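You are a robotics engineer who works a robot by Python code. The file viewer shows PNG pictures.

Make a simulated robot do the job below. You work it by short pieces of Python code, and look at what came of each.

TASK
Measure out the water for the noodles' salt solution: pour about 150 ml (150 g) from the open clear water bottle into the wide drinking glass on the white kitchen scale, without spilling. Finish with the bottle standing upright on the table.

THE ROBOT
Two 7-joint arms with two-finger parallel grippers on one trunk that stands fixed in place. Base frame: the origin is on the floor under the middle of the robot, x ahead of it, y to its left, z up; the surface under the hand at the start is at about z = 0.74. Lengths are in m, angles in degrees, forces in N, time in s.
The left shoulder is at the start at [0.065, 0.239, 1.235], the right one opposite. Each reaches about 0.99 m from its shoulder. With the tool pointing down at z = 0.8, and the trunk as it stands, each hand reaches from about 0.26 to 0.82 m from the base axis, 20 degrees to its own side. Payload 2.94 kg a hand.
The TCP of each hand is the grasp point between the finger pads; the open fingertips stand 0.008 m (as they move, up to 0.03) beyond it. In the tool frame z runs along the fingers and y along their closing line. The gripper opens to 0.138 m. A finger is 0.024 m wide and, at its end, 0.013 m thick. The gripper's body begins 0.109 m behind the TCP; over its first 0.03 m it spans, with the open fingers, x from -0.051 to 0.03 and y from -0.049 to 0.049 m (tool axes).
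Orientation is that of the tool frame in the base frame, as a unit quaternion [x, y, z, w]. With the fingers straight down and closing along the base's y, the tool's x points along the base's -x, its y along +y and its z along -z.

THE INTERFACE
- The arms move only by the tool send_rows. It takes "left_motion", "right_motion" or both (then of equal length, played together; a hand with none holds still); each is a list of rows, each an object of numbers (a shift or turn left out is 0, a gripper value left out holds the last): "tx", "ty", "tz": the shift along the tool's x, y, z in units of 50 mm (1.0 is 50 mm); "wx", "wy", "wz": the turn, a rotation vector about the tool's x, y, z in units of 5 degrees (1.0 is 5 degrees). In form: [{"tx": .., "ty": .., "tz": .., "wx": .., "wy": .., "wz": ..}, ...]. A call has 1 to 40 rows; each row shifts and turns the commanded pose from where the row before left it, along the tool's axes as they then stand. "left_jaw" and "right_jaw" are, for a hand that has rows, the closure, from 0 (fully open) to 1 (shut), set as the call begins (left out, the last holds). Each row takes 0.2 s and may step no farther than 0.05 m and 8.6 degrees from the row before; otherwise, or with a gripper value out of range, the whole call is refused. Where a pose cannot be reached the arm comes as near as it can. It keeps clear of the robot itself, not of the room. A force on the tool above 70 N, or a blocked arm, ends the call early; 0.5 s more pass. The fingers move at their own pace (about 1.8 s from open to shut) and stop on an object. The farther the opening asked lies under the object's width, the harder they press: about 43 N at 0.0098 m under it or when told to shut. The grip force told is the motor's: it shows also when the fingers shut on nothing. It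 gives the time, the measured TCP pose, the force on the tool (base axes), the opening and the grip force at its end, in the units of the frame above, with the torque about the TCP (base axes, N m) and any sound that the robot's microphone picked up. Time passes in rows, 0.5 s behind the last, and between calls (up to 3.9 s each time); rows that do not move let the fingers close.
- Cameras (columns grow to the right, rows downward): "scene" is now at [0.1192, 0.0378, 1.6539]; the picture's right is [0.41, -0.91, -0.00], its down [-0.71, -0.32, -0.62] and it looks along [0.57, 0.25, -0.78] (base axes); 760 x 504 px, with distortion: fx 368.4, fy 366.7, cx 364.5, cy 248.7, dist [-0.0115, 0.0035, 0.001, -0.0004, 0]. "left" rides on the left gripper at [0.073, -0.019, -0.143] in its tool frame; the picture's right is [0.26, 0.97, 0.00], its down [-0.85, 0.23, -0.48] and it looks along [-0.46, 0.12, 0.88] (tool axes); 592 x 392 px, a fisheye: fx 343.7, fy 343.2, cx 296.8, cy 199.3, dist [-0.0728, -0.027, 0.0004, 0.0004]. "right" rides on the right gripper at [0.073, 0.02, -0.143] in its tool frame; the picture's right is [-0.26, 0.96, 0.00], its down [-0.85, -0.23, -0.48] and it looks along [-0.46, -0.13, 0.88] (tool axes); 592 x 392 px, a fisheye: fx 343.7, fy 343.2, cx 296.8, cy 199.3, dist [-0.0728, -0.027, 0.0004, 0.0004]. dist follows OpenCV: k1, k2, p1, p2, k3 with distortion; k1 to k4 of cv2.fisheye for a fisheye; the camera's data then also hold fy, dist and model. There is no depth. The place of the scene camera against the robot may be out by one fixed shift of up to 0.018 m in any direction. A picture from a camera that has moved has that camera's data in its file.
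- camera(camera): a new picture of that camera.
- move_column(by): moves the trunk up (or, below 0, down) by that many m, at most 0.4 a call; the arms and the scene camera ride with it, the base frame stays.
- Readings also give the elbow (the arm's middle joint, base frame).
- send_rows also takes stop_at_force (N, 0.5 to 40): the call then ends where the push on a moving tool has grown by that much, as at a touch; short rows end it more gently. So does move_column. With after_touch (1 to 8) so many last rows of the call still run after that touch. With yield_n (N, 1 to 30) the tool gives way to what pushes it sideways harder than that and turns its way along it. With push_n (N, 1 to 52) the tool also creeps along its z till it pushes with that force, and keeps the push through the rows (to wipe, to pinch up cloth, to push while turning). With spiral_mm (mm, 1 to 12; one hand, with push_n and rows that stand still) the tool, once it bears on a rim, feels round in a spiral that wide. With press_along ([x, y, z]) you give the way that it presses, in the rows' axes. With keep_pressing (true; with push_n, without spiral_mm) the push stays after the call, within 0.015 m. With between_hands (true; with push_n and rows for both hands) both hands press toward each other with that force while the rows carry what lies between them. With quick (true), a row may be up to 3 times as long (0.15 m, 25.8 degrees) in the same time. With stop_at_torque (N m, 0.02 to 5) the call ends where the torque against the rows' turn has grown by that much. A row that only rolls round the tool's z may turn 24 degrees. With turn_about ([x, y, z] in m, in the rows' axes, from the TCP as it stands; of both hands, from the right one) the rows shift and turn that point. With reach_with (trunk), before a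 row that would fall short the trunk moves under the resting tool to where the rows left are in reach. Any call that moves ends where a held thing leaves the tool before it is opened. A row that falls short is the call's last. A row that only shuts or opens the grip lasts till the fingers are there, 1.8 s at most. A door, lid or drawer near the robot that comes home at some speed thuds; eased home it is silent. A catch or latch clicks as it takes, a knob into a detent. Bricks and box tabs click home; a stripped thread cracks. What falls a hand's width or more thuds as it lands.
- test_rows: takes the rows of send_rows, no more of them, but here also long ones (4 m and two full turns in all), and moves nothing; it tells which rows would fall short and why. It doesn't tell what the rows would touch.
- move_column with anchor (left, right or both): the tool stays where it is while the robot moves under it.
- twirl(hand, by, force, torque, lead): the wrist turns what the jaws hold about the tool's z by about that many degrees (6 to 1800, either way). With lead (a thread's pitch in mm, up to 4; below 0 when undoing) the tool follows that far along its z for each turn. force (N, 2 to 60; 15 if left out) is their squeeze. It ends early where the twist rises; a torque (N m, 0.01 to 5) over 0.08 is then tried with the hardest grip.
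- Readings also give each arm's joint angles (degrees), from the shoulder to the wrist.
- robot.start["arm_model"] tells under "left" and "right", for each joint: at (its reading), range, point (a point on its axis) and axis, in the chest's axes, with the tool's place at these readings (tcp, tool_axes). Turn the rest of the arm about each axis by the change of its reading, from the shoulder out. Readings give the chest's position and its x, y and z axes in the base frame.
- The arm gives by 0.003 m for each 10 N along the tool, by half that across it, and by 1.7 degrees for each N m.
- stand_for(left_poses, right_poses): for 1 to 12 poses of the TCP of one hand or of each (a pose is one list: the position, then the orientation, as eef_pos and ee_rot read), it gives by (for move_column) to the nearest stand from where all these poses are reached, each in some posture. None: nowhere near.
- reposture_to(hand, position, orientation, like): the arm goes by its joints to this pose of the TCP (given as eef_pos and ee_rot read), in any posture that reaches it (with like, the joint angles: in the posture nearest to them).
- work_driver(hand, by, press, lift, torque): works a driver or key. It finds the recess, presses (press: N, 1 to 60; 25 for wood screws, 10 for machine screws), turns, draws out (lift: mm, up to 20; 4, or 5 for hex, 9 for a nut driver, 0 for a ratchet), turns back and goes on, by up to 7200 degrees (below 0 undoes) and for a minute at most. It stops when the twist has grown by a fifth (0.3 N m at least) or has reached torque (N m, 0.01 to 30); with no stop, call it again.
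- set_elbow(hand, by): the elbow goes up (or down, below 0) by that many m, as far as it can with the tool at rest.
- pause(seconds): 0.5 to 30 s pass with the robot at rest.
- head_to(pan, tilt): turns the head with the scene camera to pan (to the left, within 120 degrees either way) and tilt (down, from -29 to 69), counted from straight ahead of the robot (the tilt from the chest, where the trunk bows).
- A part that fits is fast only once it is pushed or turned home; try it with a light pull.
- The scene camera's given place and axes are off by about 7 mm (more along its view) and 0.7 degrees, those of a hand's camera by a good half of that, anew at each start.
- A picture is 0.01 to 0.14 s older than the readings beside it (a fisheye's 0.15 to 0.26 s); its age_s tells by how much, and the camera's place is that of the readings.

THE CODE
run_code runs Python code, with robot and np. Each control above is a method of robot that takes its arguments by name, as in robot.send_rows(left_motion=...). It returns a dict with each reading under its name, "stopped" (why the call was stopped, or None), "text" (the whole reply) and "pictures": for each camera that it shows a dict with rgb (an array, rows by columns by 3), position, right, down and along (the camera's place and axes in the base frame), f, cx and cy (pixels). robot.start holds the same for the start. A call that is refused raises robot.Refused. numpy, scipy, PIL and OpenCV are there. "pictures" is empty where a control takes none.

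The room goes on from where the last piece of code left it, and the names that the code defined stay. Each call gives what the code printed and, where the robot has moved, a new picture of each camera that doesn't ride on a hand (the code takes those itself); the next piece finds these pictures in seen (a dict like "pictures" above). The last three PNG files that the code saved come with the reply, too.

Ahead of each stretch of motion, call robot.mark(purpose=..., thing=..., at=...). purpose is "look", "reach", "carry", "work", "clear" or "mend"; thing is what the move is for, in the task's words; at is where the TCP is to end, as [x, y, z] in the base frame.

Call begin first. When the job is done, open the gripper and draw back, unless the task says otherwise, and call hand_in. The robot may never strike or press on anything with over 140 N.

Request:
begin()

```text
The code runs in /workdir/runs/start0.
time_s: 0.0
left_eef_pos: [0.3578, 0.4693, 1.129]
left_ee_rot: [0.0, 1.0, 0.001, 0.0]
left_force: [0.8, 0.7, 0.5]
left_ft_torque: [-0.01, 0.0, 0.0]
left_grip_width: 0.1382
left_grasp_force: 0.0
left_joint angles: [126.0, 2.0, 99.1, 133.2, 60.5, 85.8, 71.2]
left_elbow: [0.3792, 0.108, 1.401]
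right_eef_pos: [0.5092, 0.0179, 1.1044]
right_ee_rot: [0.0, 1.0, 0.001, -0.001]
right_force: [0.2, 0.6, -0.4]
right_ft_torque: [-0.01, -0.01, 0.03]
right_grip_width: 0.138
right_grasp_force: 0.0
right_joint angles: [104.4, 38.9, -74.2, 85.7, -74.7, 94.1, -110.6]
right_elbow: [0.4231, -0.3195, 1.3264]
trunk travel left (down, up): [-0.375, 0.359]
chest position: [0.0252, -0.0005, 1.2045]
chest axes: [[0.9975, 0.0004, -0.0702], [-0.0004, 1.0, -0.0001], [0.0702, 0.0001, 0.9975]]
head pan, tilt: [24.2, 51.5]
at 0 s; pictures: scene
```

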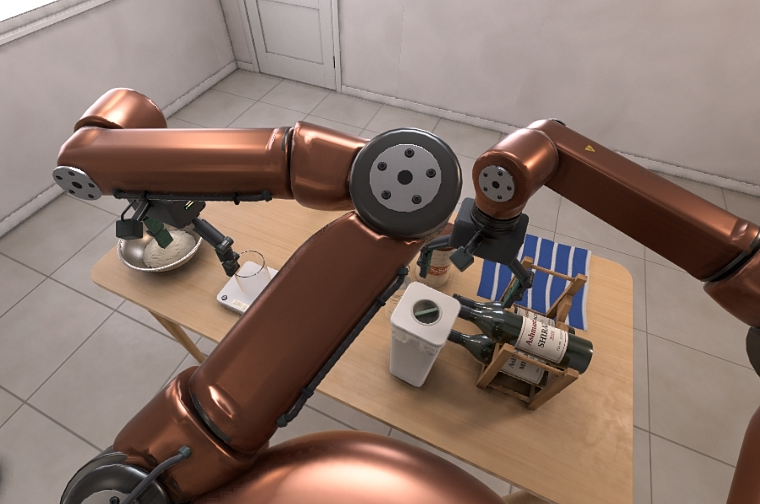

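```python
from PIL import Image
import json
print(robot.start.keys())
print(robot.start['arm_model'])
def save(p,name,scale=1,crop=None):
    im=Image.fromarray(p['rgb'].astype('uint8'))
    if crop: im=im.crop(crop)
    if scale!=1: im=im.resize((int(im.width*scale),int(im.height*scale)),Image.LANCZOS)
    im.save(name)
S0=robot.start['pictures']['scene']
L0=robot.camera(camera='left');R0=robot.camera(camera='right')
print(L0['text'])
L0=L0['pictures']['left'];R0=R0['pictures']['right']
print({k:v for k,v in L0.items() if k!='rgb'})
print({k:v for k,v in R0.items() if k!='rgb'})
print({k:v for k,v in S0.items() if k!='rgb'})
save(S0,'s.png',2);save(L0,'l.png',2);save(R0,'r.png',2)
```

```text
dict_keys(['stopped', 'text', 'time_s', 'left_eef_pos', 'left_ee_rot', 'left_force', 'left_ft_torque', 'left_grip_width', 'left_grasp_force', 'left_joint angles', 'left_elbow', 'right_eef_pos', 'right_ee_rot', 'right_force', 'right_ft_torque', 'right_grip_width', 'right_grasp_force', 'right_joint angles', 'right_elbow', 'trunk travel left (down, up)', 'chest position', 'chest axes', 'head pan, tilt', 'pictures', 'arm_model'])
{'left': {'at': [125.98, 2.04, 99.06, 133.18, 60.53, 85.75, 71.18], 'range': [[-66.0, 170.0], [-23.0, 147.0], [-147.0, 147.0], [2.0, 144.0], [-164.0, 164.0], [-115.0, 115.0], [-172.0, 172.0]], 'point': [[0.0196, 0.1748, 0.0001], [0.0372, 0.2385, 0.0332], [0.125, 0.1916, 0.0854], [0.3392, 0.1109, 0.2169], [0.329, 0.2253, 0.2237], [0.3169, 0.4683, 0.2056], [0.3208, 0.4684, 0.1508]], 'axis': [[0.0001, -0.9553, -0.2956], [-0.5877, -0.2392, 0.7729], [-0.781, 0.4172, -0.4647], [-0.5471, -0.0981, 0.8313], [0.3147, -0.9444, 0.0956], [-0.9445, -0.3216, -0.0676], [-0.071, -0.0011, 0.9975]], 'slides': [False, False, False, False, False, False, False], 'tcp': [0.3351, 0.4686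, -0.0507], 'tool_axes': [[-0.9975, 0.001, -0.071], [0.0009, 1.0, 0.0012], [0.071, 0.0011, -0.9975]]}, 'right': {'at': [104.36, 38.95, -74.2, 85.72, -74.74, 94.11, -110.59], 'range': [[-66.0, 170.0], [-23.0, 147.0], [-147.0, 147.0], [2.0, 144.0], [-164.0, 164.0], [-115.0, 115.0], [-172.0, 172.0]], 'point': [[0.0196, -0.1751, 0.0001], [0.0407, -0.2409, 0.0261], [0.1418, -0.2731, 0.0632], [0.3864, -0.3177, 0.1519], [0.4522, -0.2258, 0.1729], [0.472, 0.0167, 0.1915], [0.4758, 0.0168, 0.1366]], 'axis': [[-0.0001, -0.9554, 0.2954], [0.2483, -0.2862, -0.9254], [0.8996, -0.2862, 0.3298], [-0.3367, 0.0263, 0.9412], [0.3444, 0.9338, 0.0971], [-0.9341, 0.3512, -0.0644], [0.0693, 0.0014, -0.9976]], 'slides': [False, False, False, False, False, False, False], 'tcp': [0.4898, 0.0171, -0.0649], 'tool_axes': [[-0.9976, -0.0005, -0.0693], [-0.0006, 1.0, 0.0014], [0.0693, 0.0014, -0.9976]]}}
taken
{'position': array([0.2845, 0.4482, 1.2719]), 'right': array([-0.2626,  0.9649,  0.0012]), 'down': array([0.8488, 0.2304, 0.4761]), 'along': array([ 0.459 ,  0.126 , -0.8794]), 'f': 343.7, 'cx': 296.8, 'cy': 199.3, 'fy': 343.2, 'dist': array([-0.0728, -0.027 ,  0.0004,  0.0004]), 'model': 'fisheye', 'age_s': 0.228}
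{'position': array([0.4384, 0.038 , 1.2482]), 'right': array([ 2.615e-01,  9.652e-01, -4.000e-04]), 'down': array([ 0.8493, -0.23  ,  0.475 ]), 'along': array([ 0.4585, -0.1246, -0.88  ]), 'f': 343.7, 'cx': 296.8, 'cy': 199.3, 'fy': 343.2, 'dist': array([-0.0728, -0.027 ,  0.0004,  0.0004]), 'model': 'fisheye', 'age_s': 0.184}
{'position': array([0.1192, 0.0378, 1.6539]), 'right': array([ 4.101e-01, -9.120e-01, -1.000e-04]), 'down': array([-0.7145, -0.3212, -0.6216]), 'along': array([ 0.5669,  0.2549, -0.7834]), 'f': 368.4, 'cx': 364.5, 'cy': 248.7, 'fy': 366.7, 'dist': array([-0.0115,  0.0035,  0.001 , -0.0004,  0.    ]), 'model': 'radial', 'age_s': 0.135}
at 0 s; pictures: s.png, l.png, r.png
```

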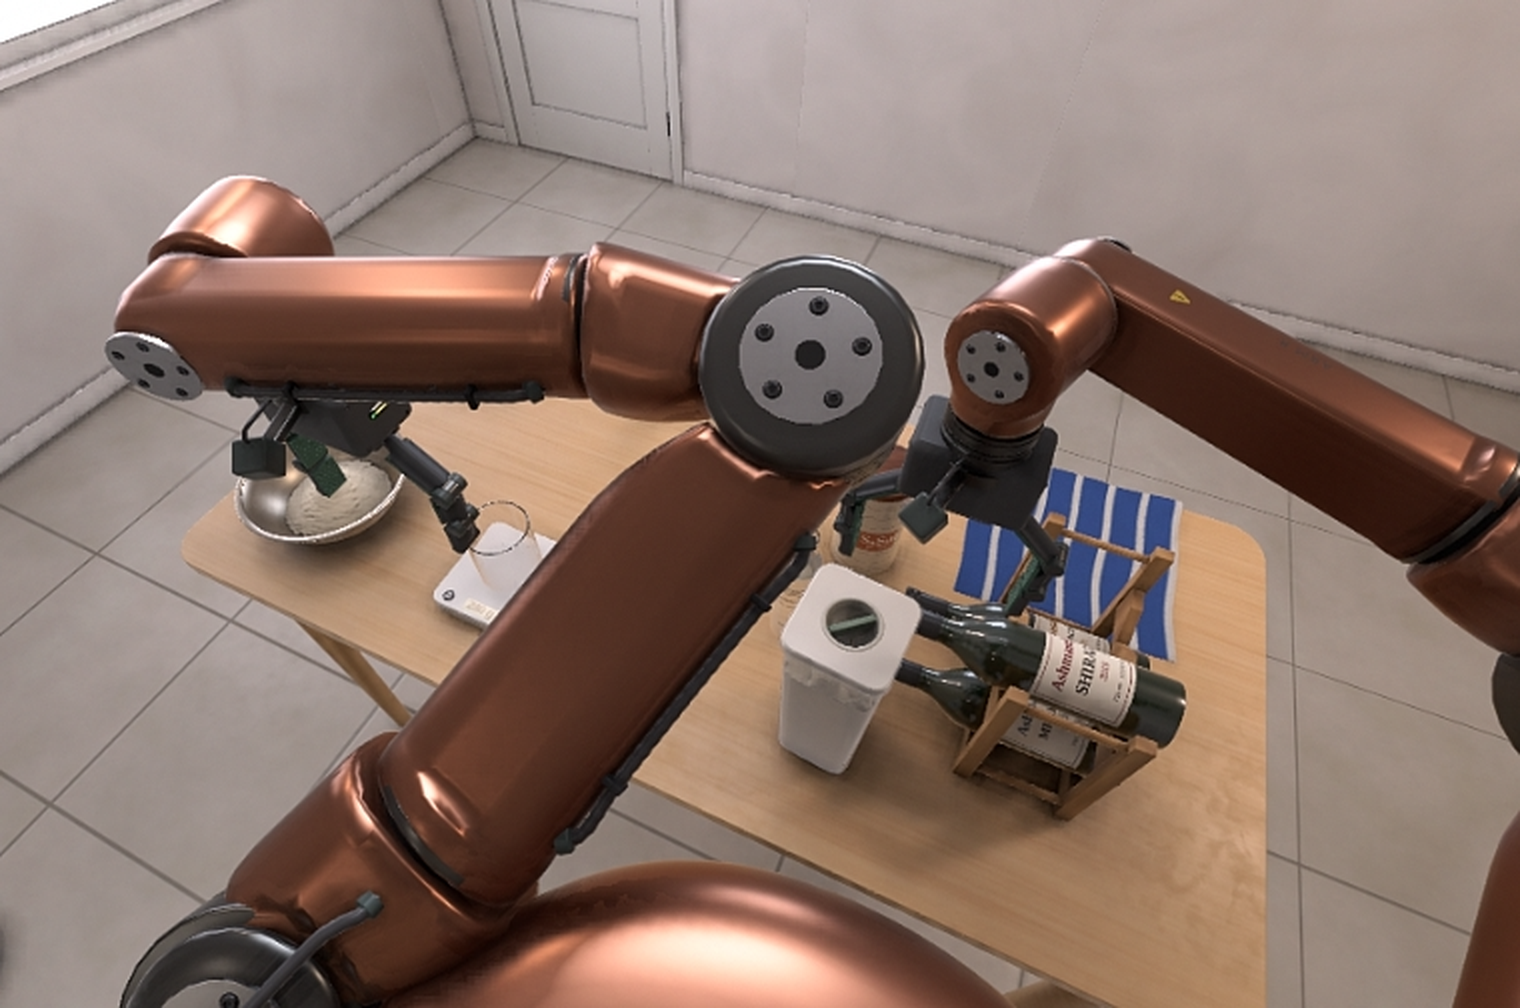

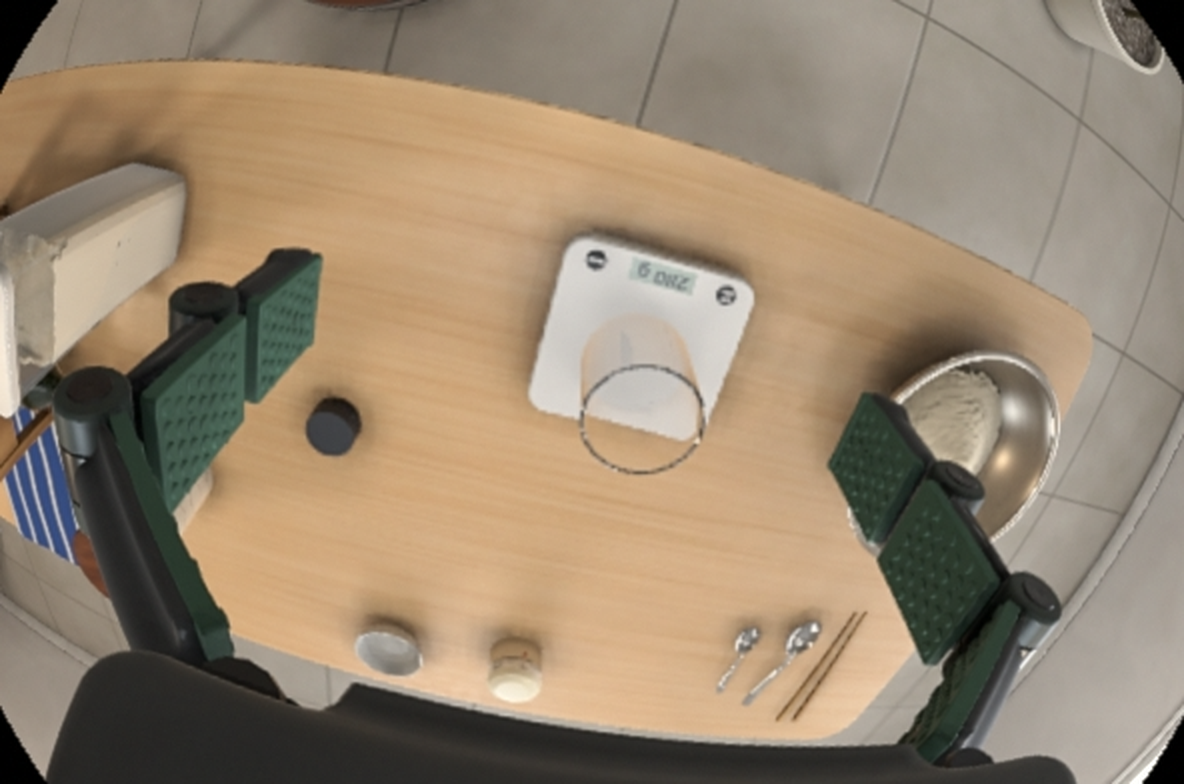

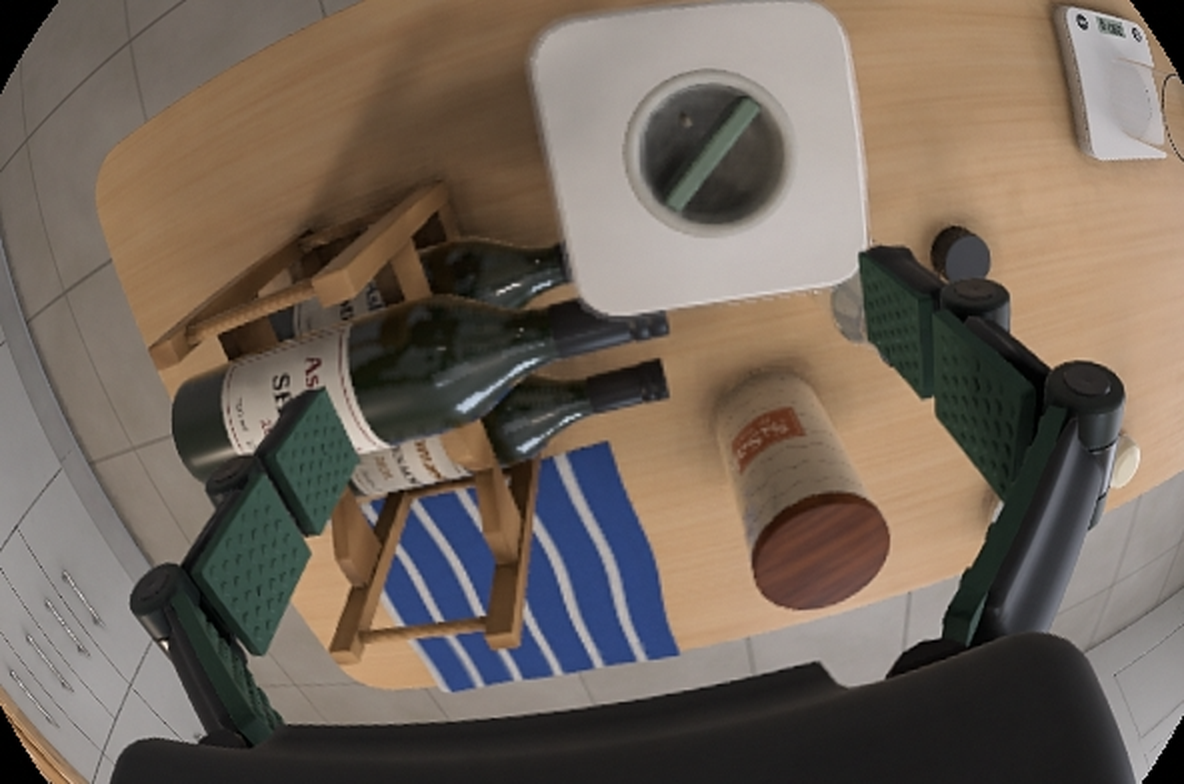

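```python
import cv2
from scipy.spatial.transform import Rotation as Rot
def KD(p):
    K=np.array([[p['f'],0,p['cx']],[0,p['fy'],p['cy']],[0,0,1.]])
    return K,np.array(p['dist'],float)
def Rc(p): return np.array([p['right'],p['down'],p['along']]).T
def ray(p,u,v):
    K,D=KD(p); pt=np.array([[[u,v]]],float)
    if p['model']=='fisheye': n=cv2.fisheye.undistortPoints(pt,K,D)[0,0]
    else: n=cv2.undistortPoints(pt,K,D)[0,0]
    d=Rc(p)@np.array([n[0],n[1],1]); return d/np.linalg.norm(d)
def hit(p,u,v,z=0.74):
    d=ray(p,u,v); o=np.array(p['position']); return o+d*(z-o[2])/d[2]
def proj(p,X):
    X=np.atleast_2d(np.array(X,float)); c=(X-np.array(p['position']))@Rc(p)
    K,D=KD(p)
    if p['model']=='fisheye':
        r=np.hypot(c[:,0],c[:,1]); th=np.arctan2(r,c[:,2]); td=th*(1+D[0]*th**2+D[1]*th**4+D[2]*th**6+D[3]*th**8)
        s=td/np.maximum(r,1e-9)
        return np.c_[K[0,0]*c[:,0]*s+K[0,2],K[1,1]*c[:,1]*s+K[1,2]]
    return cv2.projectPoints(c.reshape(-1,1,3),np.zeros(3),np.zeros(3),K,D)[0].reshape(-1,2)
def tri(obs):
    A=np.zeros((3,3));b=np.zeros(3)
    for p,u,v in obs:
        d=ray(p,u,v);M=np.eye(3)-np.outer(d,d);A+=M;b+=M@np.array(p['position'])
    X=np.linalg.solve(A,b)
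    return X,[np.round(proj(p,X)[0]-[u,v],1) for p,u,v in obs]
np.set_printoptions(precision=4,suppress=True)
print('cap',tri([(L0,333/2,428/2),(R0,964/2,258/2)]))
print('btn',tri([(L0,596/2,260/2),(R0,1082/2,22/2)]))
print('btn2',tri([(L0,726/2,295/2),(R0,1137/2,34/2),(S0,448/2,595/2)]))
print('rim',tri([(L0,643/2,419/2),(S0,497/2,529/2)]))
print('white top',tri([(R0,708/2,153/2),(S0,853/2,623/2)]))
for n,(u,v) in dict(cl=(1090,320),far=(850,735)).items(): print(n,hit(L0,u/2,v/2))
for u,v in [(185,550),(1260,530),(640,780),(1265,1000)]: print(hit(S0,u/2,v/2))
print('bottle?',hit(S0,790/2,620/2))
print('canister',hit(R0,765/2,410/2))
save(S0,'s.png',6,(350,220,500,400));save(L0,'l.png',5,(0,60,200,310));save(R0,'r.png',6,(380,80,560,240))
```

```text
cap (array([0.6412, 0.2992, 0.7662]), [array([0. , 0.4]), array([-0.2, -0.4])])
btn (array([0.4298, 0.4903, 0.7744]), [array([0. , 0.5]), array([-0.2, -0.3])])
btn2 (array([0.4305, 0.595 , 0.7816]), [array([0.5, 2.7]), array([1.4, 0.8]), array([0.7, 2.8])])
rim (array([0.5023, 0.5412, 0.8788]), [array([-0.7,  4.1]), array([-0.7,  2.1])])
white top (array([0.4748, 0.0675, 1.0367]), [array([4., 0.]), array([1.2, 0.8])])
cl [0.3276 1.018  0.74  ]
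far [1.0328 1.0659 0.74  ]
[0.353  1.0405 0.74  ]
[ 1.0576 -0.436   0.74  ]
[0.3353 0.2533 0.74  ]
[ 0.402  -0.4412  0.74  ]
bottle? [0.6151 0.1672 0.74  ]
canister [0.7531 0.1071 0.74  ]
at 0 s; pictures: s.png, l.png, r.png
```

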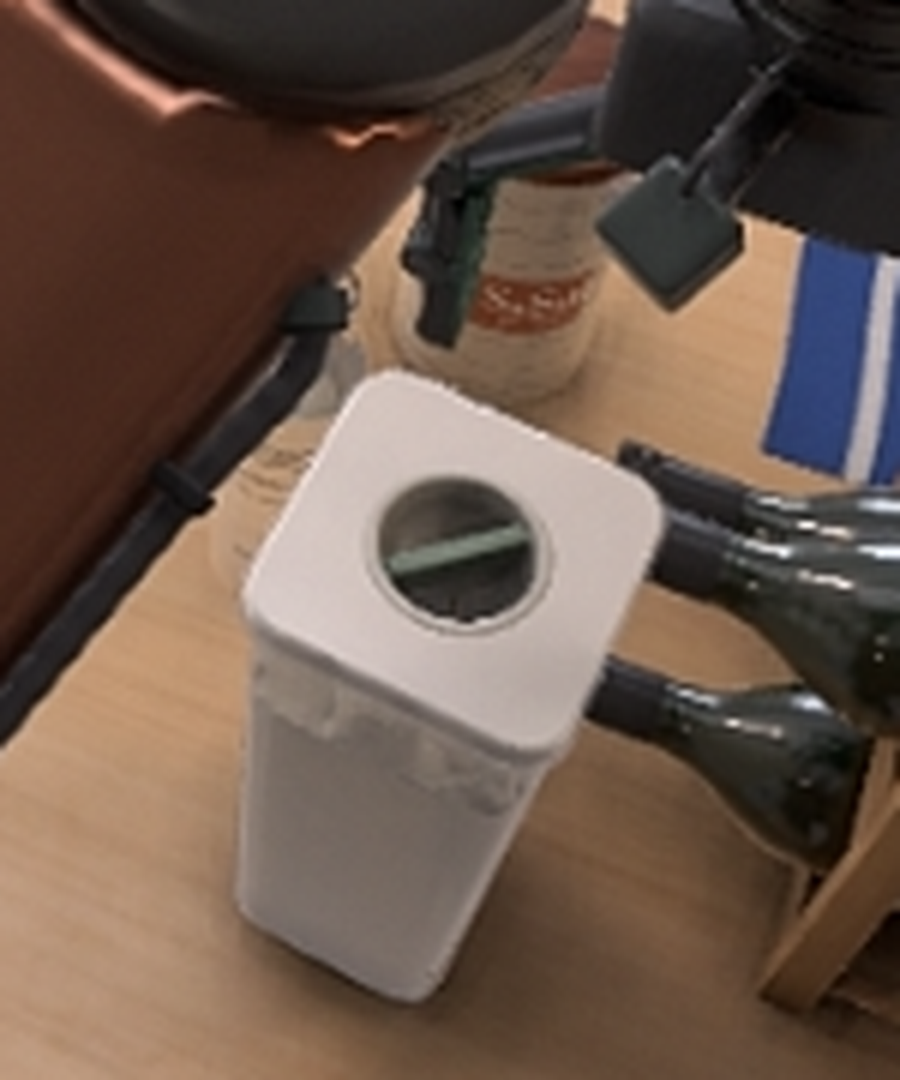

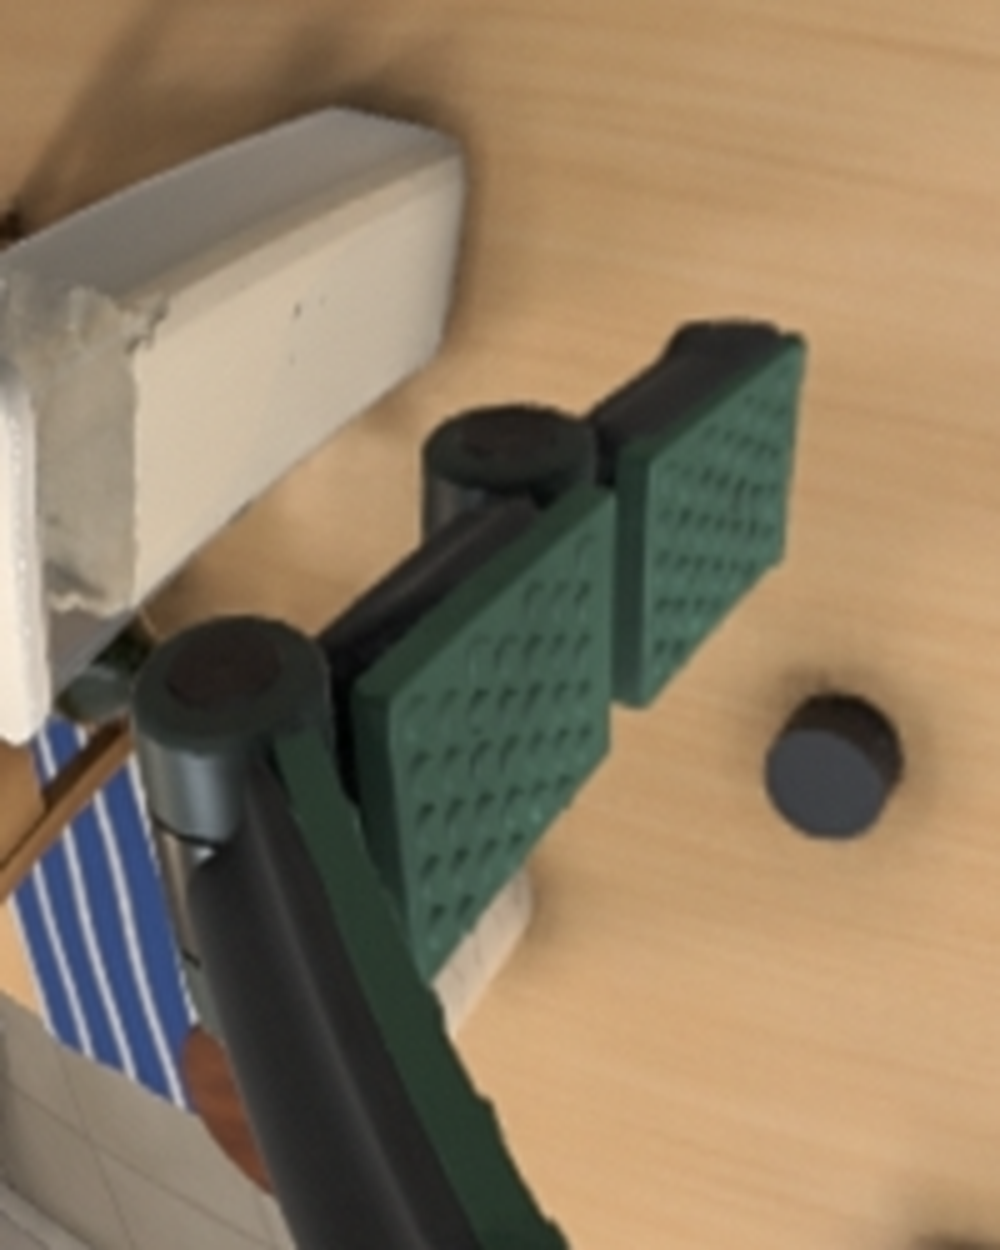

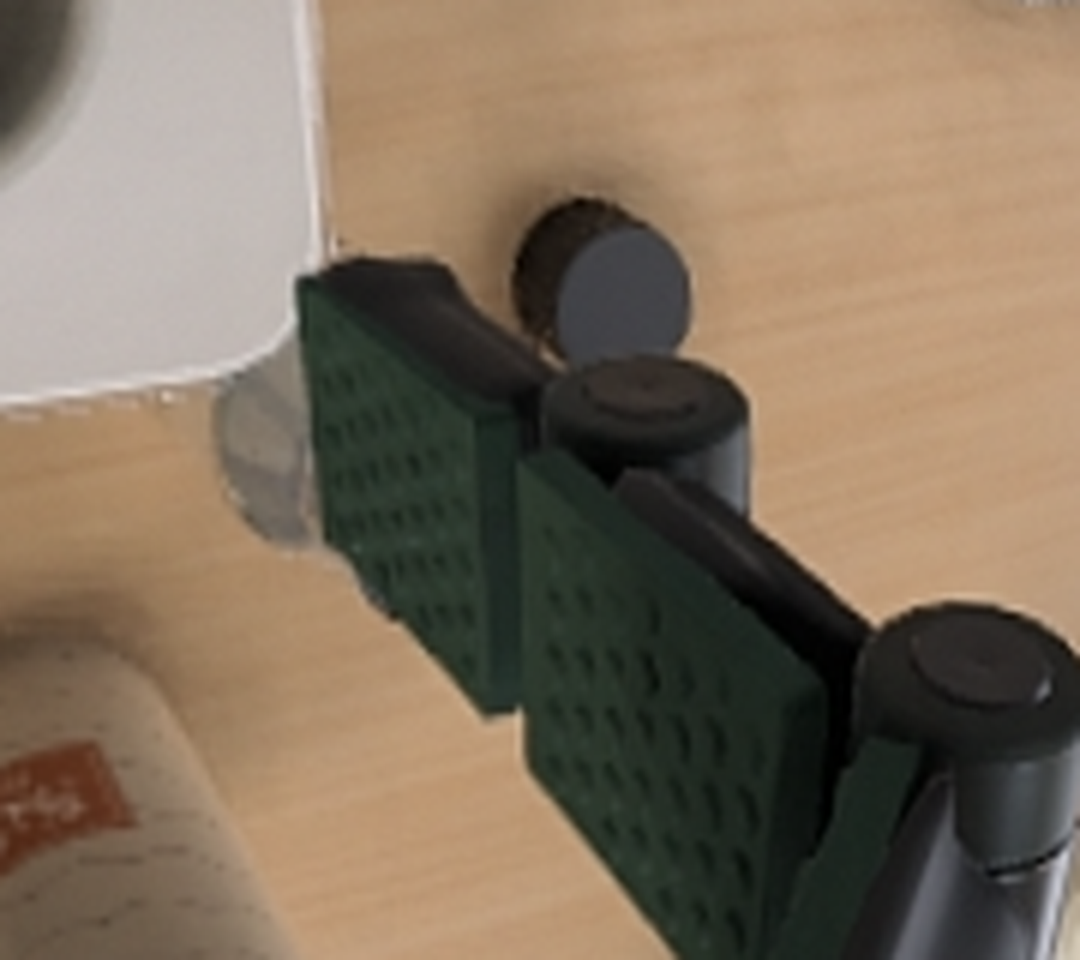

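```python
from scipy.optimize import least_squares
AM=robot.start['arm_model']
ST=robot.start
def chest(r): return np.array(r['chest position']),np.array(r['chest axes']).T
def fk(side,q,ch):
    m=AM[side];R=np.eye(3);t=np.zeros(3);pts=[]
    for i in range(7):
        p=np.array(m['point'][i]);a=np.array(m['axis'][i]);a=a/np.linalg.norm(a)
        pts.append(R@p+t)
        Ri=Rot.from_rotvec(a*np.radians(q[i]-m['at'][i])).as_matrix()
        t=R@(p-Ri@p)+t;R=R@Ri
    tcp=R@np.array(m['tcp'])+t;T=R@np.array(m['tool_axes']).T
    cp,cR=ch
    return cR@tcp+cp,cR@T,np.array([cR@p+cp for p in pts])
CH=chest(ST)
for s in ('left','right'):
    p,T,pts=fk(s,ST[s+'_joint angles'],CH);print(p,T,pts,sep='\n')
def ik(side,P,T,q0,ch,w=0.002,qref=None):
    rg=np.array(AM[side]['range']);qref=np.array(q0 if qref is None else qref,float)
    def f(q):
        p,R,_=fk(side,q,ch)
        return np.r_[(p-P)*100,Rot.from_matrix(R@T.T).as_rotvec()*30,w*(q-qref)]
    s=least_squares(f,np.clip(q0,rg[:,0]+1.1,rg[:,1]-1.1),bounds=(rg[:,0]+1,rg[:,1]-1))
    return s.x,np.linalg.norm(s.fun[:6])
print(tri([(S0,402,268),(R0,452,178)]))
for z in (.74,.8,.85,.9,.95): print(z,hit(S0,402,268,z),hit(S0,386,310,z),hit(R0,415.8,151.7,z))
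print('can top',tri([(R0,820/2,550/2),(L0,100/2,560/2)]))
print('wine neck',tri([(R0,668/2,323/2),(S0,912/2,618/2)]))
save(S0,'s.png',10,(205,240,295,320));save(L0,'l.png',6,(255,105,385,245));save(R0,'r.png',10,(515,0,592,90))
```

```text
[0.3558 0.4676 1.1302]
[[-1.      0.0009  0.0005]
 [ 0.0009  1.     -0.0003]
 [-0.0005 -0.0003 -1.    ]]
[[0.0447 0.1743 1.2032]
 [0.0645 0.238  1.235 ]
 [0.1558 0.1911 1.2809]
 [0.3786 0.1103 1.397 ]
 [0.369  0.2247 1.4045]
 [0.3557 0.4677 1.3871]
 [0.3557 0.4677 1.3322]]
[0.509  0.0173 1.1056]
[[-1.     -0.0018 -0.0011]
 [-0.0018  1.      0.0017]
 [ 0.0011  0.0017 -1.    ]]
[[ 0.0448 -0.1756  1.2032]
 [ 0.0677 -0.2414  1.2277]
 [ 0.1712 -0.2734  1.2577]
 [ 0.4215 -0.3176  1.3291]
 [ 0.4885 -0.2257  1.3454]
 [ 0.5092  0.0168  1.3626]
 [ 0.5092  0.017   1.3076]]
(array([0.6213, 0.1653, 0.9349]), [array([0. , 0.4]), array([0.4, 0.6])])
0.74 [0.7587 0.2003 0.74  ] [0.6047 0.1902 0.74  ] [0.6682 0.1793 0.74  ]
0.8 [0.7167 0.1897 0.8   ] [0.5729 0.1802 0.8   ] [0.641  0.1626 0.8   ]
0.85 [0.6817 0.1808 0.85  ] [0.5463 0.1719 0.85  ] [0.6184 0.1487 0.85  ]
0.9 [0.6467 0.1719 0.9   ] [0.5197 0.1635 0.9   ] [0.5958 0.1348 0.9   ]
0.95 [0.6117 0.163  0.95  ] [0.4932 0.1552 0.95  ] [0.5732 0.1209 0.95  ]
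can top (array([0.742 , 0.1032, 0.9367]), [array([-0.3, -0.6]), array([-0. ,  0.4])])
wine neck (array([0.5653, 0.029 , 0.9412]), [array([-11.7,   0.6]), array([-4.6, -2.7])])
at 0 s; pictures: s.png, l.png, r.png
```

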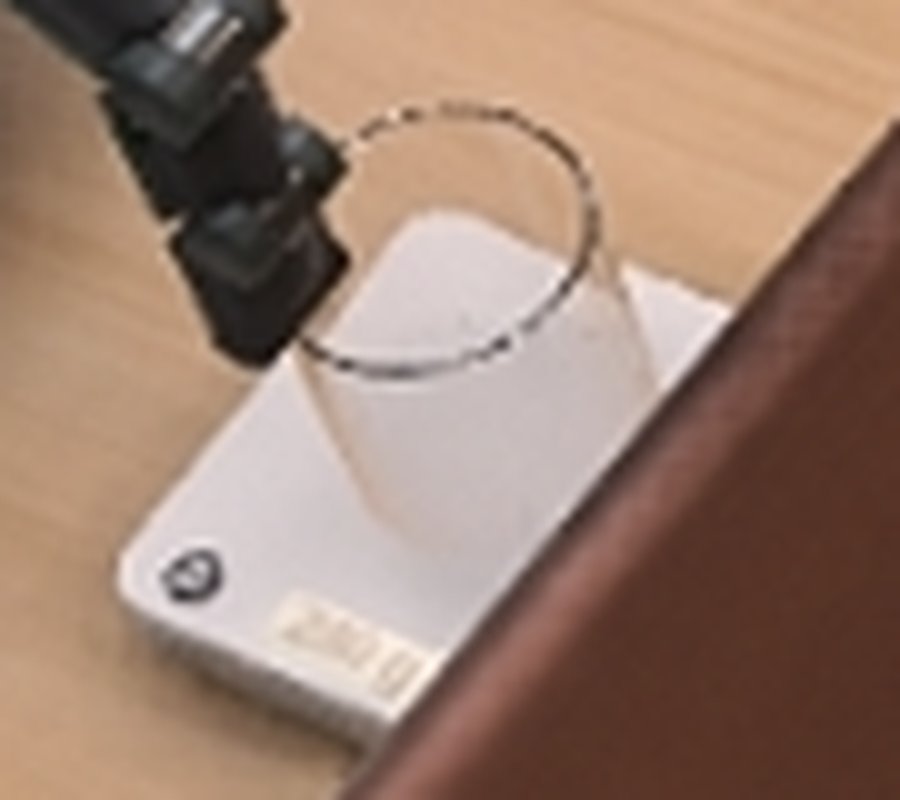

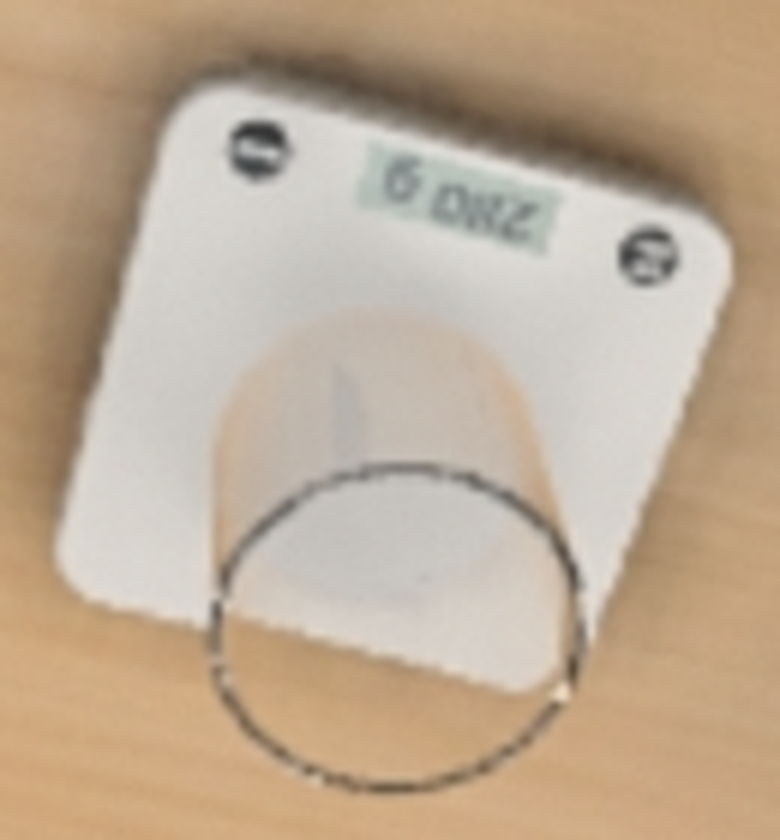

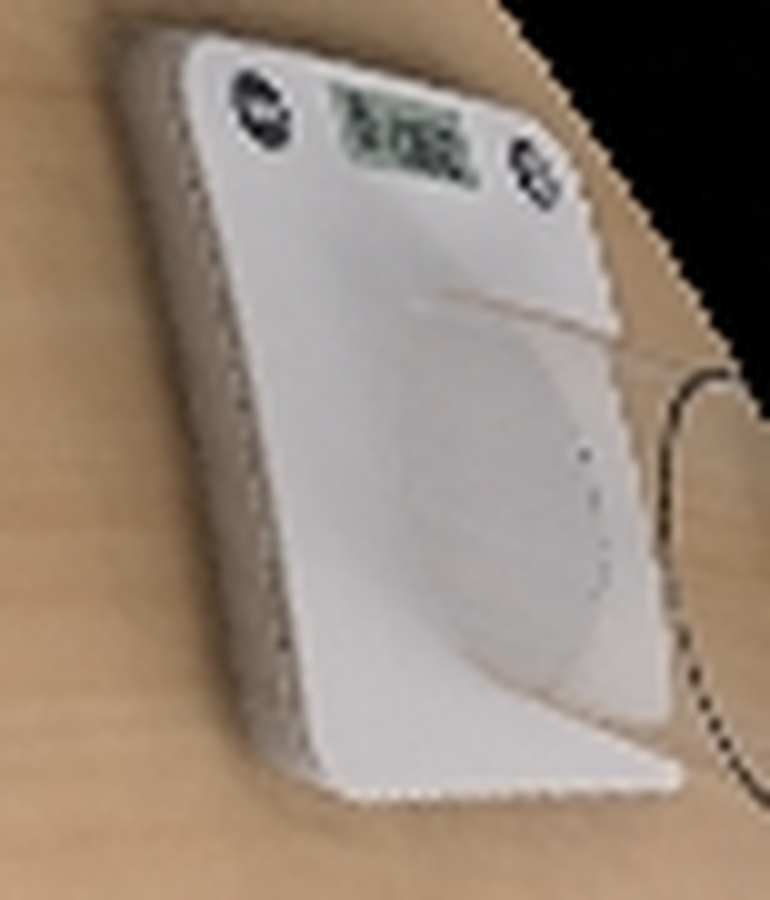

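```python
def toolR(yaw,pitch,roll=0):
    y,p=np.radians([yaw,pitch])
    z=np.array([np.cos(p)*np.cos(y),np.cos(p)*np.sin(y),-np.sin(p)])
    x=np.array([np.sin(p)*np.cos(y),np.sin(p)*np.sin(y),np.cos(p)])
    return np.array([x,np.cross(z,x),z]).T@Rot.from_rotvec([0,0,np.radians(roll)]).as_matrix()
rng=np.random.default_rng(0)
rgL=np.array(AM['left']['range'])
def sols(side,P,T,n=25):
    out=[];rg=np.array(AM[side]['range'])
    for i in range(n):
        q0=rng.uniform(rg[:,0],rg[:,1]);q,e=ik(side,P,T,q0,CH,w=0.0005)
        if e<0.1: out.append(q)
    out.sort(key=lambda q:(q[5]>0,q[1]))
    for q in out: print(np.round(q),'elbow',fk(side,q,CH)[2][3].round(2))
B=np.array([0.62,0.165,0.835])
T=toolR(-45,15);print('grasp');sols('left',B,T)
# pour: mouth toward -y
T=toolR(-10,5,80);print(T[:,0]);print('pour');sols('left',np.array([0.52,0.65,0.91]),T)
for u,v in [(545,35),(830,5),(868,265),(590,312)]: print('white corner',hit(R0,u/2,v/2,1.037))
```

```text
grasp
[ 22. -22.  38. 111.  45. -89. 110.] elbow [0.17 0.12 0.87]
[  95.   -7.  146.   98.  -20. -107.   42.] elbow [0.41 0.11 1.16]
[ 13.  48. -35. 111.  53. -13. 171.] elbow [0.13 0.51 0.95]
[  89.   52. -146.   91.  -78.  -57.    1.] elbow [0.39 0.44 1.23]
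[  16.   52.  -42.  109.   37.   -6. -171.] elbow [0.15 0.52 0.97]
[  73.   63. -118.   92.  -93.  -39.   -1.] elbow [0.33 0.51 1.18]
[  36.   64.  -56.  100. -163.   -5.   47.] elbow [0.22 0.56 1.07]
[  21.  -18.   47.   94. -129.   85.  -87.] elbow [0.16 0.14 0.86]
[  7.  18.   1.  90. -96.  48. -70.] elbow [0.1  0.36 0.85]
[  7.  18.   1.  90. -96.  47. -70.] elbow [0.1  0.36 0.85]
[ 14.  47. -35.  93. -53.  14. -86.] elbow [0.14 0.5  0.94]
[ 15.  48. -37.  94. -46.  12. -92.] elbow [0.14 0.51 0.95]
[  16.   50.  -42.   96.  -32.    8. -103.] elbow [0.15 0.52 0.96]
[  18.   53.  -46.  102.   -4.    2. -130.] elbow [0.15 0.53 0.97]
[ 35.  65. -55. 108. 157.   3.  87.] elbow [0.22 0.56 1.07]
[-0.1561 -0.9725  0.173 ]
pour
[ 26.  13.  80.  99.  66. -92.  35.] elbow [0.2  0.35 0.87]
[ -1.  24.  51.  99.  89. -60.  42.] elbow [0.04 0.43 0.87]
[ -23.   74.    7.   83. -163.  -30.  -24.] elbow [-0.02  0.61  1.11]
[ -23.   74.    7.   83. -163.  -30.  -24.] elbow [-0.02  0.61  1.11]
[  62.   94. -129.   76.  -94.  -68.  -55.] elbow [0.15 0.61 1.25]
[  15.   97.  -67.   77. -109.  -55.  -52.] elbow [0.09 0.62 1.22]
[  44.   97. -104.   77. -100.  -63.  -54.] elbow [0.12 0.62 1.24]
[  43.   97. -102.   77. -101.  -62.  -54.] elbow [0.12 0.62 1.24]
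[  21.   15.   80.   77. -109.   86. -165.] elbow [0.17 0.37 0.87]
[  -1.   28.   45.   76.  -75.   57. -164.] elbow [0.04 0.44 0.88]
[ -10.   37.   30.   78.  -54.   44. -171.] elbow [-0.01  0.49  0.92]
[-17.  49.  14.  82. -23.  32. 171.] elbow [-0.04  0.53  0.97]
[-21.  58.   5.  88.   5.  26. 151.] elbow [-0.05  0.56  1.02]
[  74.   94. -143.   99.   96.   71.  102.] elbow [0.17 0.6  1.26]
[ -6.  95. -45.  99.  83.  50. 102.] elbow [0.05 0.62 1.21]
[  58.   97. -122.  100.   93.   66.  101.] elbow [0.13 0.61 1.26]
[  43.   99. -104.  100.   90.   62.  101.] elbow [0.11 0.62 1.25]
[ 35.  99. -94. 100.  90.  60. 101.] elbow [0.11 0.62 1.24]
[169. 128. 142.  92.  73.  47. 106.] elbow [0.04 0.61 1.2 ]
[167. 129. 146.  92.  71.  46. 107.] elbow [0.04 0.61 1.19]
white corner [0.4246 0.0265 1.037 ]
white corner [0.4316 0.117  1.037 ]
white corner [0.5228 0.1122 1.037 ]
white corner [0.5168 0.0154 1.037 ]
at 0 s; pictures: none, as the robot has not moved
```

```python
q0=np.array(ST['left_joint angles'])
def show(q0,q1,side='left',n=10):
    for s in np.linspace(0,1,n+1):
        q=q0+(q1-q0)*s;p,T,pts=fk(side,q,CH)
        print(round(s,2),'tcp',p.round(2),'z',T[:,2].round(2),'wr',pts[5].round(2),'el',pts[3].round(2))
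for P,T in [(np.array([0.52,0.32,1.05]),toolR(-50,25)),(np.array([0.50,0.36,1.12]),toolR(-45,30))]:
  for qr in ([55,68,-85,105,-100,-35,0],[30,60,-55,110,-120,-30,20],[60,68,-85,105,90,35,160]):
    q1,e=ik('left',P,T,qr,CH);print(q1.round(),e);show(q0,q1)
```

```text
[ 129.  104. -146.  117. -163.  -24.   71.] 2.5603496466709457
0.0 tcp [0.36 0.47 1.13] z [ 0. -0. -1.] wr [0.36 0.47 1.39] el [0.38 0.11 1.4 ]
0.1 tcp [0.17 0.55 1.24] z [-0.28  0.22 -0.93] wr [0.24 0.5  1.48] el [0.38 0.17 1.43]
0.2 tcp [-0.04  0.5   1.34] z [-0.62  0.15 -0.77] wr [0.12 0.47 1.54] el [0.37 0.22 1.46]
0.3 tcp [-0.18  0.34  1.43] z [-0.81 -0.18 -0.57] wr [0.03 0.38 1.58] el [0.35 0.28 1.48]
0.4 tcp [-0.18  0.12  1.5 ] z [-0.73 -0.59 -0.35] wr [0.   0.27 1.59] el [0.33 0.33 1.48]
0.5 tcp [-0.06 -0.07  1.53] z [-0.42 -0.89 -0.16] wr [0.05 0.16 1.57] el [0.31 0.37 1.48]
0.6 tcp [ 0.15 -0.15  1.53] z [-0.04 -1.   -0.01] wr [0.16 0.11 1.54] el [0.29 0.42 1.47]
0.7 tcp [ 0.37 -0.12  1.49] z [ 0.28 -0.96  0.05] wr [0.3  0.13 1.48] el [0.26 0.47 1.45]
0.8 tcp [0.53 0.01 1.39] z [ 0.5  -0.86  0.01] wr [0.4  0.23 1.38] el [0.22 0.52 1.43]
0.9 tcp [0.59 0.17 1.23] z [ 0.62 -0.77 -0.14] wr [0.43 0.37 1.26] el [0.17 0.56 1.39]
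1.0 tcp [0.53 0.31 1.04] z [ 0.59 -0.71 -0.37] wr [0.38 0.5  1.13] el [0.12 0.59 1.35]
[ -24.  130.   -0.  112. -134.  -34.   55.] 0.0023844169339628176
0.0 tcp [0.36 0.47 1.13] z [ 0. -0. -1.] wr [0.36 0.47 1.39] el [0.38 0.11 1.4 ]
0.1 tcp [0.16 0.56 1.13] z [-0.52  0.04 -0.85] wr [0.29 0.55 1.35] el [0.43 0.22 1.34]
0.2 tcp [-0.02  0.56  1.23] z [-0.9  -0.11 -0.43] wr [0.21 0.59 1.34] el [0.43 0.32 1.27]
0.3 tcp [-0.1  0.5  1.4] z [-0.93 -0.36  0.1 ] wr [0.13 0.59 1.37] el [0.4  0.42 1.21]
0.4 tcp [-0.06  0.41  1.57] z [-0.62 -0.57  0.54] wr [0.1  0.56 1.43] el [0.33 0.51 1.17]
0.5 tcp [0.08 0.33 1.67] z [-0.14 -0.66  0.74] wr [0.12 0.5  1.48] el [0.25 0.57 1.16]
0.6 tcp [0.26 0.28 1.68] z [ 0.29 -0.62  0.73] wr [0.19 0.44 1.49] el [0.17 0.61 1.19]
0.7 tcp [0.43 0.25 1.6 ] z [ 0.58 -0.56  0.59] wr [0.28 0.4  1.45] el [0.11 0.62 1.24]
0.8 tcp [0.55 0.25 1.45] z [ 0.74 -0.57  0.36] wr [0.36 0.4  1.36] el [0.08 0.61 1.31]
0.9 tcp [0.58 0.27 1.26] z [ 0.76 -0.65  0.01] wr [0.39 0.44 1.25] el [0.1  0.58 1.37]
1.0 tcp [0.52 0.32 1.05] z [ 0.58 -0.69 -0.42] wr [0.37 0.5  1.16] el [0.14 0.54 1.42]
[  81.  113. -100.  141.   92.    2.  171.] 3.4499598667741185
0.0 tcp [0.36 0.47 1.13] z [ 0. -0. -1.] wr [0.36 0.47 1.39] el [0.38 0.11 1.4 ]
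0.1 tcp [0.25 0.6  1.22] z [ 0.    0.35 -0.94] wr [0.25 0.51 1.46] el [0.4  0.18 1.4 ]
0.2 tcp [0.1  0.65 1.33] z [-0.22  0.62 -0.75] wr [0.16 0.49 1.52] el [0.4  0.25 1.4 ]
0.3 tcp [-0.05  0.6   1.46] z [-0.57  0.68 -0.46] wr [0.1  0.43 1.57] el [0.39 0.32 1.4 ]
0.4 tcp [-0.13  0.46  1.58] z [-0.88  0.47 -0.1 ] wr [0.09 0.34 1.6 ] el [0.38 0.38 1.39]
0.5 tcp [-0.1   0.27  1.67] z [-0.97  0.05  0.24] wr [0.15 0.26 1.6 ] el [0.35 0.44 1.37]
0.6 tcp [0.04 0.1  1.69] z [-0.77 -0.43  0.46] wr [0.24 0.21 1.57] el [0.31 0.49 1.36]
0.7 tcp [0.25 0.01 1.62] z [-0.34 -0.8   0.49] wr [0.33 0.22 1.49] el [0.27 0.54 1.34]
0.8 tcp [0.44 0.03 1.46] z [ 0.16 -0.94  0.3 ] wr [0.4  0.27 1.39] el [0.21 0.57 1.33]
0.9 tcp [0.55 0.15 1.26] z [ 0.53 -0.85 -0.04] wr [0.41 0.37 1.27] el [0.14 0.6  1.33]
1.0 tcp [0.52 0.3  1.05] z [ 0.65 -0.62 -0.43] wr [0.35 0.46 1.16] el [0.07 0.6  1.33]
[  -2.  145.  -23.  114. -132.  -41.   64.] 0.002231687605129835
0.0 tcp [0.36 0.47 1.13] z [ 0. -0. -1.] wr [0.36 0.47 1.39] el [0.38 0.11 1.4 ]
0.1 tcp [0.16 0.56 1.14] z [-0.48  0.06 -0.87] wr [0.28 0.55 1.37] el [0.42 0.22 1.36]
0.2 tcp [-0.04  0.56  1.25] z [-0.86 -0.09 -0.5 ] wr [0.19 0.58 1.38] el [0.42 0.33 1.31]
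0.3 tcp [-0.13  0.47  1.42] z [-0.93 -0.38 -0.  ] wr [0.11 0.57 1.42] el [0.39 0.43 1.26]
0.4 tcp [-0.09  0.35  1.58] z [-0.65 -0.64  0.42] wr [0.07 0.52 1.47] el [0.33 0.51 1.23]
0.5 tcp [0.05 0.25 1.68] z [-0.19 -0.75  0.63] wr [0.1  0.44 1.52] el [0.25 0.57 1.23]
0.6 tcp [0.24 0.19 1.69] z [ 0.24 -0.72  0.65] wr [0.18 0.38 1.52] el [0.17 0.6  1.26]
0.7 tcp [0.41 0.18 1.61] z [ 0.53 -0.66  0.53] wr [0.28 0.35 1.47] el [0.11 0.61 1.31]
0.8 tcp [0.53 0.21 1.47] z [ 0.7  -0.64  0.31] wr [0.35 0.37 1.39] el [0.07 0.58 1.38]
0.9 tcp [0.56 0.27 1.29] z [ 0.75 -0.66 -0.05] wr [0.37 0.44 1.3 ] el [0.07 0.54 1.44]
1.0 tcp [0.5  0.36 1.12] z [ 0.61 -0.61 -0.5 ] wr [0.34 0.52 1.25] el [0.1  0.48 1.5 ]
[ -5.  71.  26. 112. -69.  60. -35.] 0.0018573283895477832
0.0 tcp [0.36 0.47 1.13] z [ 0. -0. -1.] wr [0.36 0.47 1.39] el [0.38 0.11 1.4 ]
0.1 tcp [0.24 0.52 1.11] z [-0.37 -0.01 -0.93] wr [0.33 0.52 1.35] el [0.42 0.18 1.34]
0.2 tcp [0.12 0.54 1.14] z [-0.68 -0.09 -0.73] wr [0.29 0.56 1.33] el [0.44 0.24 1.27]
0.3 tcp [0.03 0.53 1.21] z [-0.87 -0.24 -0.42] wr [0.25 0.59 1.32] el [0.44 0.31 1.2 ]
0.4 tcp [-0.01  0.49  1.31] z [-0.89 -0.44 -0.08] wr [0.22 0.6  1.33] el [0.41 0.38 1.14]
0.5 tcp [0.01 0.43 1.41] z [-0.72 -0.66  0.22] wr [0.2  0.6  1.35] el [0.36 0.44 1.09]
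0.6 tcp [0.1  0.37 1.47] z [-0.41 -0.83  0.38] wr [0.2  0.58 1.38] el [0.3  0.49 1.05]
0.7 tcp [0.23 0.32 1.48] z [-0.02 -0.93  0.37] wr [0.23 0.56 1.38] el [0.23 0.53 1.03]
0.8 tcp [0.36 0.3  1.41] z [ 0.34 -0.92  0.18] wr [0.27 0.54 1.37] el [0.16 0.57 1.04]
0.9 tcp [0.46 0.31 1.29] z [ 0.56 -0.81 -0.14] wr [0.31 0.52 1.32] el [0.1  0.59 1.06]
1.0 tcp [0.5  0.36 1.12] z [ 0.61 -0.61 -0.5 ] wr [0.34 0.52 1.25] el [0.04 0.61 1.1 ]
[ 88. 123. -86. 132. 144. -26. 135.] 0.002409213989346154
0.0 tcp [0.36 0.47 1.13] z [ 0. -0. -1.] wr [0.36 0.47 1.39] el [0.38 0.11 1.4 ]
0.1 tcp [0.27 0.62 1.23] z [ 0.05  0.41 -0.91] wr [0.25 0.51 1.46] el [0.39 0.19 1.41]
0.2 tcp [0.1  0.69 1.36] z [-0.19  0.73 -0.66] wr [0.15 0.51 1.53] el [0.39 0.27 1.41]
0.3 tcp [-0.07  0.64  1.51] z [-0.59  0.76 -0.28] wr [0.08 0.45 1.58] el [0.38 0.34 1.41]
0.4 tcp [-0.16  0.48  1.65] z [-0.89  0.44  0.12] wr [0.07 0.37 1.62] el [0.36 0.41 1.4 ]
0.5 tcp [-0.11  0.27  1.75] z [-0.89 -0.09  0.45] wr [0.12 0.29 1.63] el [0.32 0.46 1.39]
0.6 tcp [0.06 0.1  1.76] z [-0.55 -0.59  0.59] wr [0.2  0.25 1.61] el [0.27 0.51 1.38]
0.7 tcp [0.29 0.04 1.68] z [-0.03 -0.87  0.49] wr [0.3  0.26 1.55] el [0.22 0.55 1.37]
0.8 tcp [0.49 0.1  1.51] z [ 0.43 -0.89  0.18] wr [0.38 0.32 1.47] el [0.15 0.58 1.35]
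0.9 tcp [0.56 0.23 1.31] z [ 0.64 -0.74 -0.19] wr [0.39 0.42 1.36] el [0.08 0.6  1.35]
1.0 tcp [0.5  0.36 1.12] z [ 0.61 -0.61 -0.5 ] wr [0.34 0.52 1.25] el [0.01 0.59 1.34]
at 0 s; pictures: none, as the robot has not moved
```

```python
def jac(side,q,ch):
    m=AM[side];R=np.eye(3);t=np.zeros(3);pts=[];ax=[]
    for i in range(7):
        p=np.array(m['point'][i]);a=np.array(m['axis'][i]);a=a/np.linalg.norm(a)
        pts.append(R@p+t);ax.append(R@a)
        Ri=Rot.from_rotvec(a*np.radians(q[i]-m['at'][i])).as_matrix()
        t=R@(p-Ri@p)+t;R=R@Ri
    cp,cR=ch
    tcp=cR@(R@np.array(m['tcp'])+t)+cp;T=cR@R@np.array(m['tool_axes']).T
    pts=np.array(pts)@cR.T+cp;ax=np.array(ax)@cR.T
    return tcp,T,pts,np.r_[np.cross(ax,tcp-pts).T,ax.T*0.3]
def ik(side,P,T,q0,ch,qref=None,it=80,k=0.15):
    rg=np.array(AM[side]['range']);q=np.array(q0,float);qref=q.copy() if qref is None else np.array(qref,float)
    for i in range(it):
        p,R,pts,J=jac(side,q,ch)
        e=np.r_[P-p,0.3*Rot.from_matrix(T@R.T).as_rotvec()]
        Jp=J.T@np.linalg.inv(J@J.T+1e-4*np.eye(6))
        dq=Jp@e
        if i<it-8: dq=dq+k*(np.eye(7)-np.linalg.pinv(J)@J)@np.radians(qref-q)
        n=np.abs(dq).max()
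        if n>0.2:dq*=0.2/n
        q=np.clip(q+np.degrees(dq),rg[:,0]+1,rg[:,1]-1)
    return q,np.linalg.norm(e)
def dev(q0,q1,side='left'):
    a=fk(side,q0,CH)[0];b=fk(side,q1,CH)[0];d=0;lo=9
    for s in np.linspace(0,1,21):
        p=fk(side,q0+(q1-q0)*s,CH)[0];t=np.clip((p-a)@(b-a)/((b-a)@(b-a)),0,1)
        d=max(d,np.linalg.norm(p-a-t*(b-a)));lo=min(lo,p[2])
    return d,lo
for roll in (0,180):
  P=np.array([0.53,0.30,0.97]);T=toolR(-45,25,roll)
  for qr in ([55,68,-85,105,-100,-35,0],[30,60,-55,110,-120,-30,20],[60,68,-85,105,90,35,160],[60,68,-85,105,90,35,0],[10,40,-10,110,-80,40,-70],[10,40,-10,110,-80,40,110],[10,40,-10,110,90,-40,110],[10,30,10,110,90,-50,-70]):
    q1,e=ik('left',P,T,qr,CH)
    if e<1e-3: print(roll,q1.round(),fk('left',q1,CH)[2][3].round(2),np.round(dev(q0,q1),2))
def rows_to(P0,T0,P1,T1,n):
    rv=Rot.from_matrix(T0.T@T1).as_rotvec();out=[]
    for i in range(n):
        Ta=T0@Rot.from_rotvec(rv*i/n).as_matrix()
        d=Ta.T@(P1-P0)/n/0.05;w=np.degrees(rv)/n/5
        out.append(dict(tx=d[0],ty=d[1],tz=d[2],wx=w[0],wy=w[1],wz=w[2]))
    return [{k:float(v) for k,v in r.items()} for r in out]
P0=np.array(ST['left_eef_pos']);T0=Rot.from_quat(ST['left_ee_rot']).as_matrix()
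for roll in (0,180):
    r=robot.test_rows(left_motion=rows_to(P0,T0,np.array([0.53,0.30,0.97]),toolR(-45,25,roll),24));print(r)
```

```text
0 [  94.  101. -118.  118. -145.  -16.   51.] [0.15 0.6  1.32] [0.74 0.97]
0 [  67.  102.  -86.  121. -163.  -11.   69.] [0.13 0.61 1.3 ] [0.7  0.97]
0 [ 61. 104. -88. 135.  99.   9. 160.] [0.12 0.61 1.29] [0.71 0.97]
0 [ -4.  59.   5. 111. -79.  44. -47.] [0.04 0.57 1.01] [0.44 0.97]
0 [ -2.  50.  10. 111. -85.  53. -45.] [0.05 0.54 0.97] [0.42 0.97]
0 [ -5.  50.  10. 133.  78. -53. 160.] [0.03 0.54 0.97] [0.5  0.97]
180 [ -3.  86. -21. 117. -30.  14.  97.] [0.06 0.62 1.16] [0.54 0.97]
180 [ -0.  91. -29. 123.   2.   7.  67.] [0.07 0.62 1.19] [0.56 0.97]
180 [ 62. 104. -89. 135.  99.   9. -20.] [0.12 0.61 1.3 ] [0.71 0.97]
180 [ -4.  59.   5. 111. -79.  44. 133.] [0.04 0.57 1.01] [0.44 0.97]
180 [ -8.  69.   2. 133.  82. -33. -15.] [0.03 0.6  1.07] [0.54 0.97]
180 [ -1.  38.  16. 133.  76. -66. -23.] [0.05 0.49 0.91] [0.47 0.97]
{'stopped': None, 'text': 'left hand would fall short: row 22, 23, 24 (row 22: joint 3, 7 at its end (1 is at the shoulder); short by 0.013 m and 6.0 degrees; another posture of the arm reaches the last pose; with reach_with the robot looks for a place from which the rows are in reach)', 'left hand would fall short': 'row 22, 23, 24 (row 22: joint 3, 7 at its end (1 is at the shoulder); short by 0.013 m and 6.0 degrees; another posture of the arm reaches the last pose; with reach_with the robot looks for a place from which the rows are in reach)', 'pictures': {}}
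{'stopped': None, 'text': 'left hand would fall short: row 23, 24 (row 23: joint 3, 6 at its end (1 is at the shoulder); short by 0.005 m and 1.0 degrees; another posture of the arm reaches the last pose; with reach_with the robot looks for a place from which the rows are in reach)', 'left hand would fall short': 'row 23, 24 (row 23: joint 3, 6 at its end (1 is at the shoulder); short by 0.005 m and 1.0 degrees; another posture of the arm reaches the last pose; with reach_with the robot looks for a place from which the rows are in reach)', 'pictures': {}}
at 0 s; pictures: scene
```

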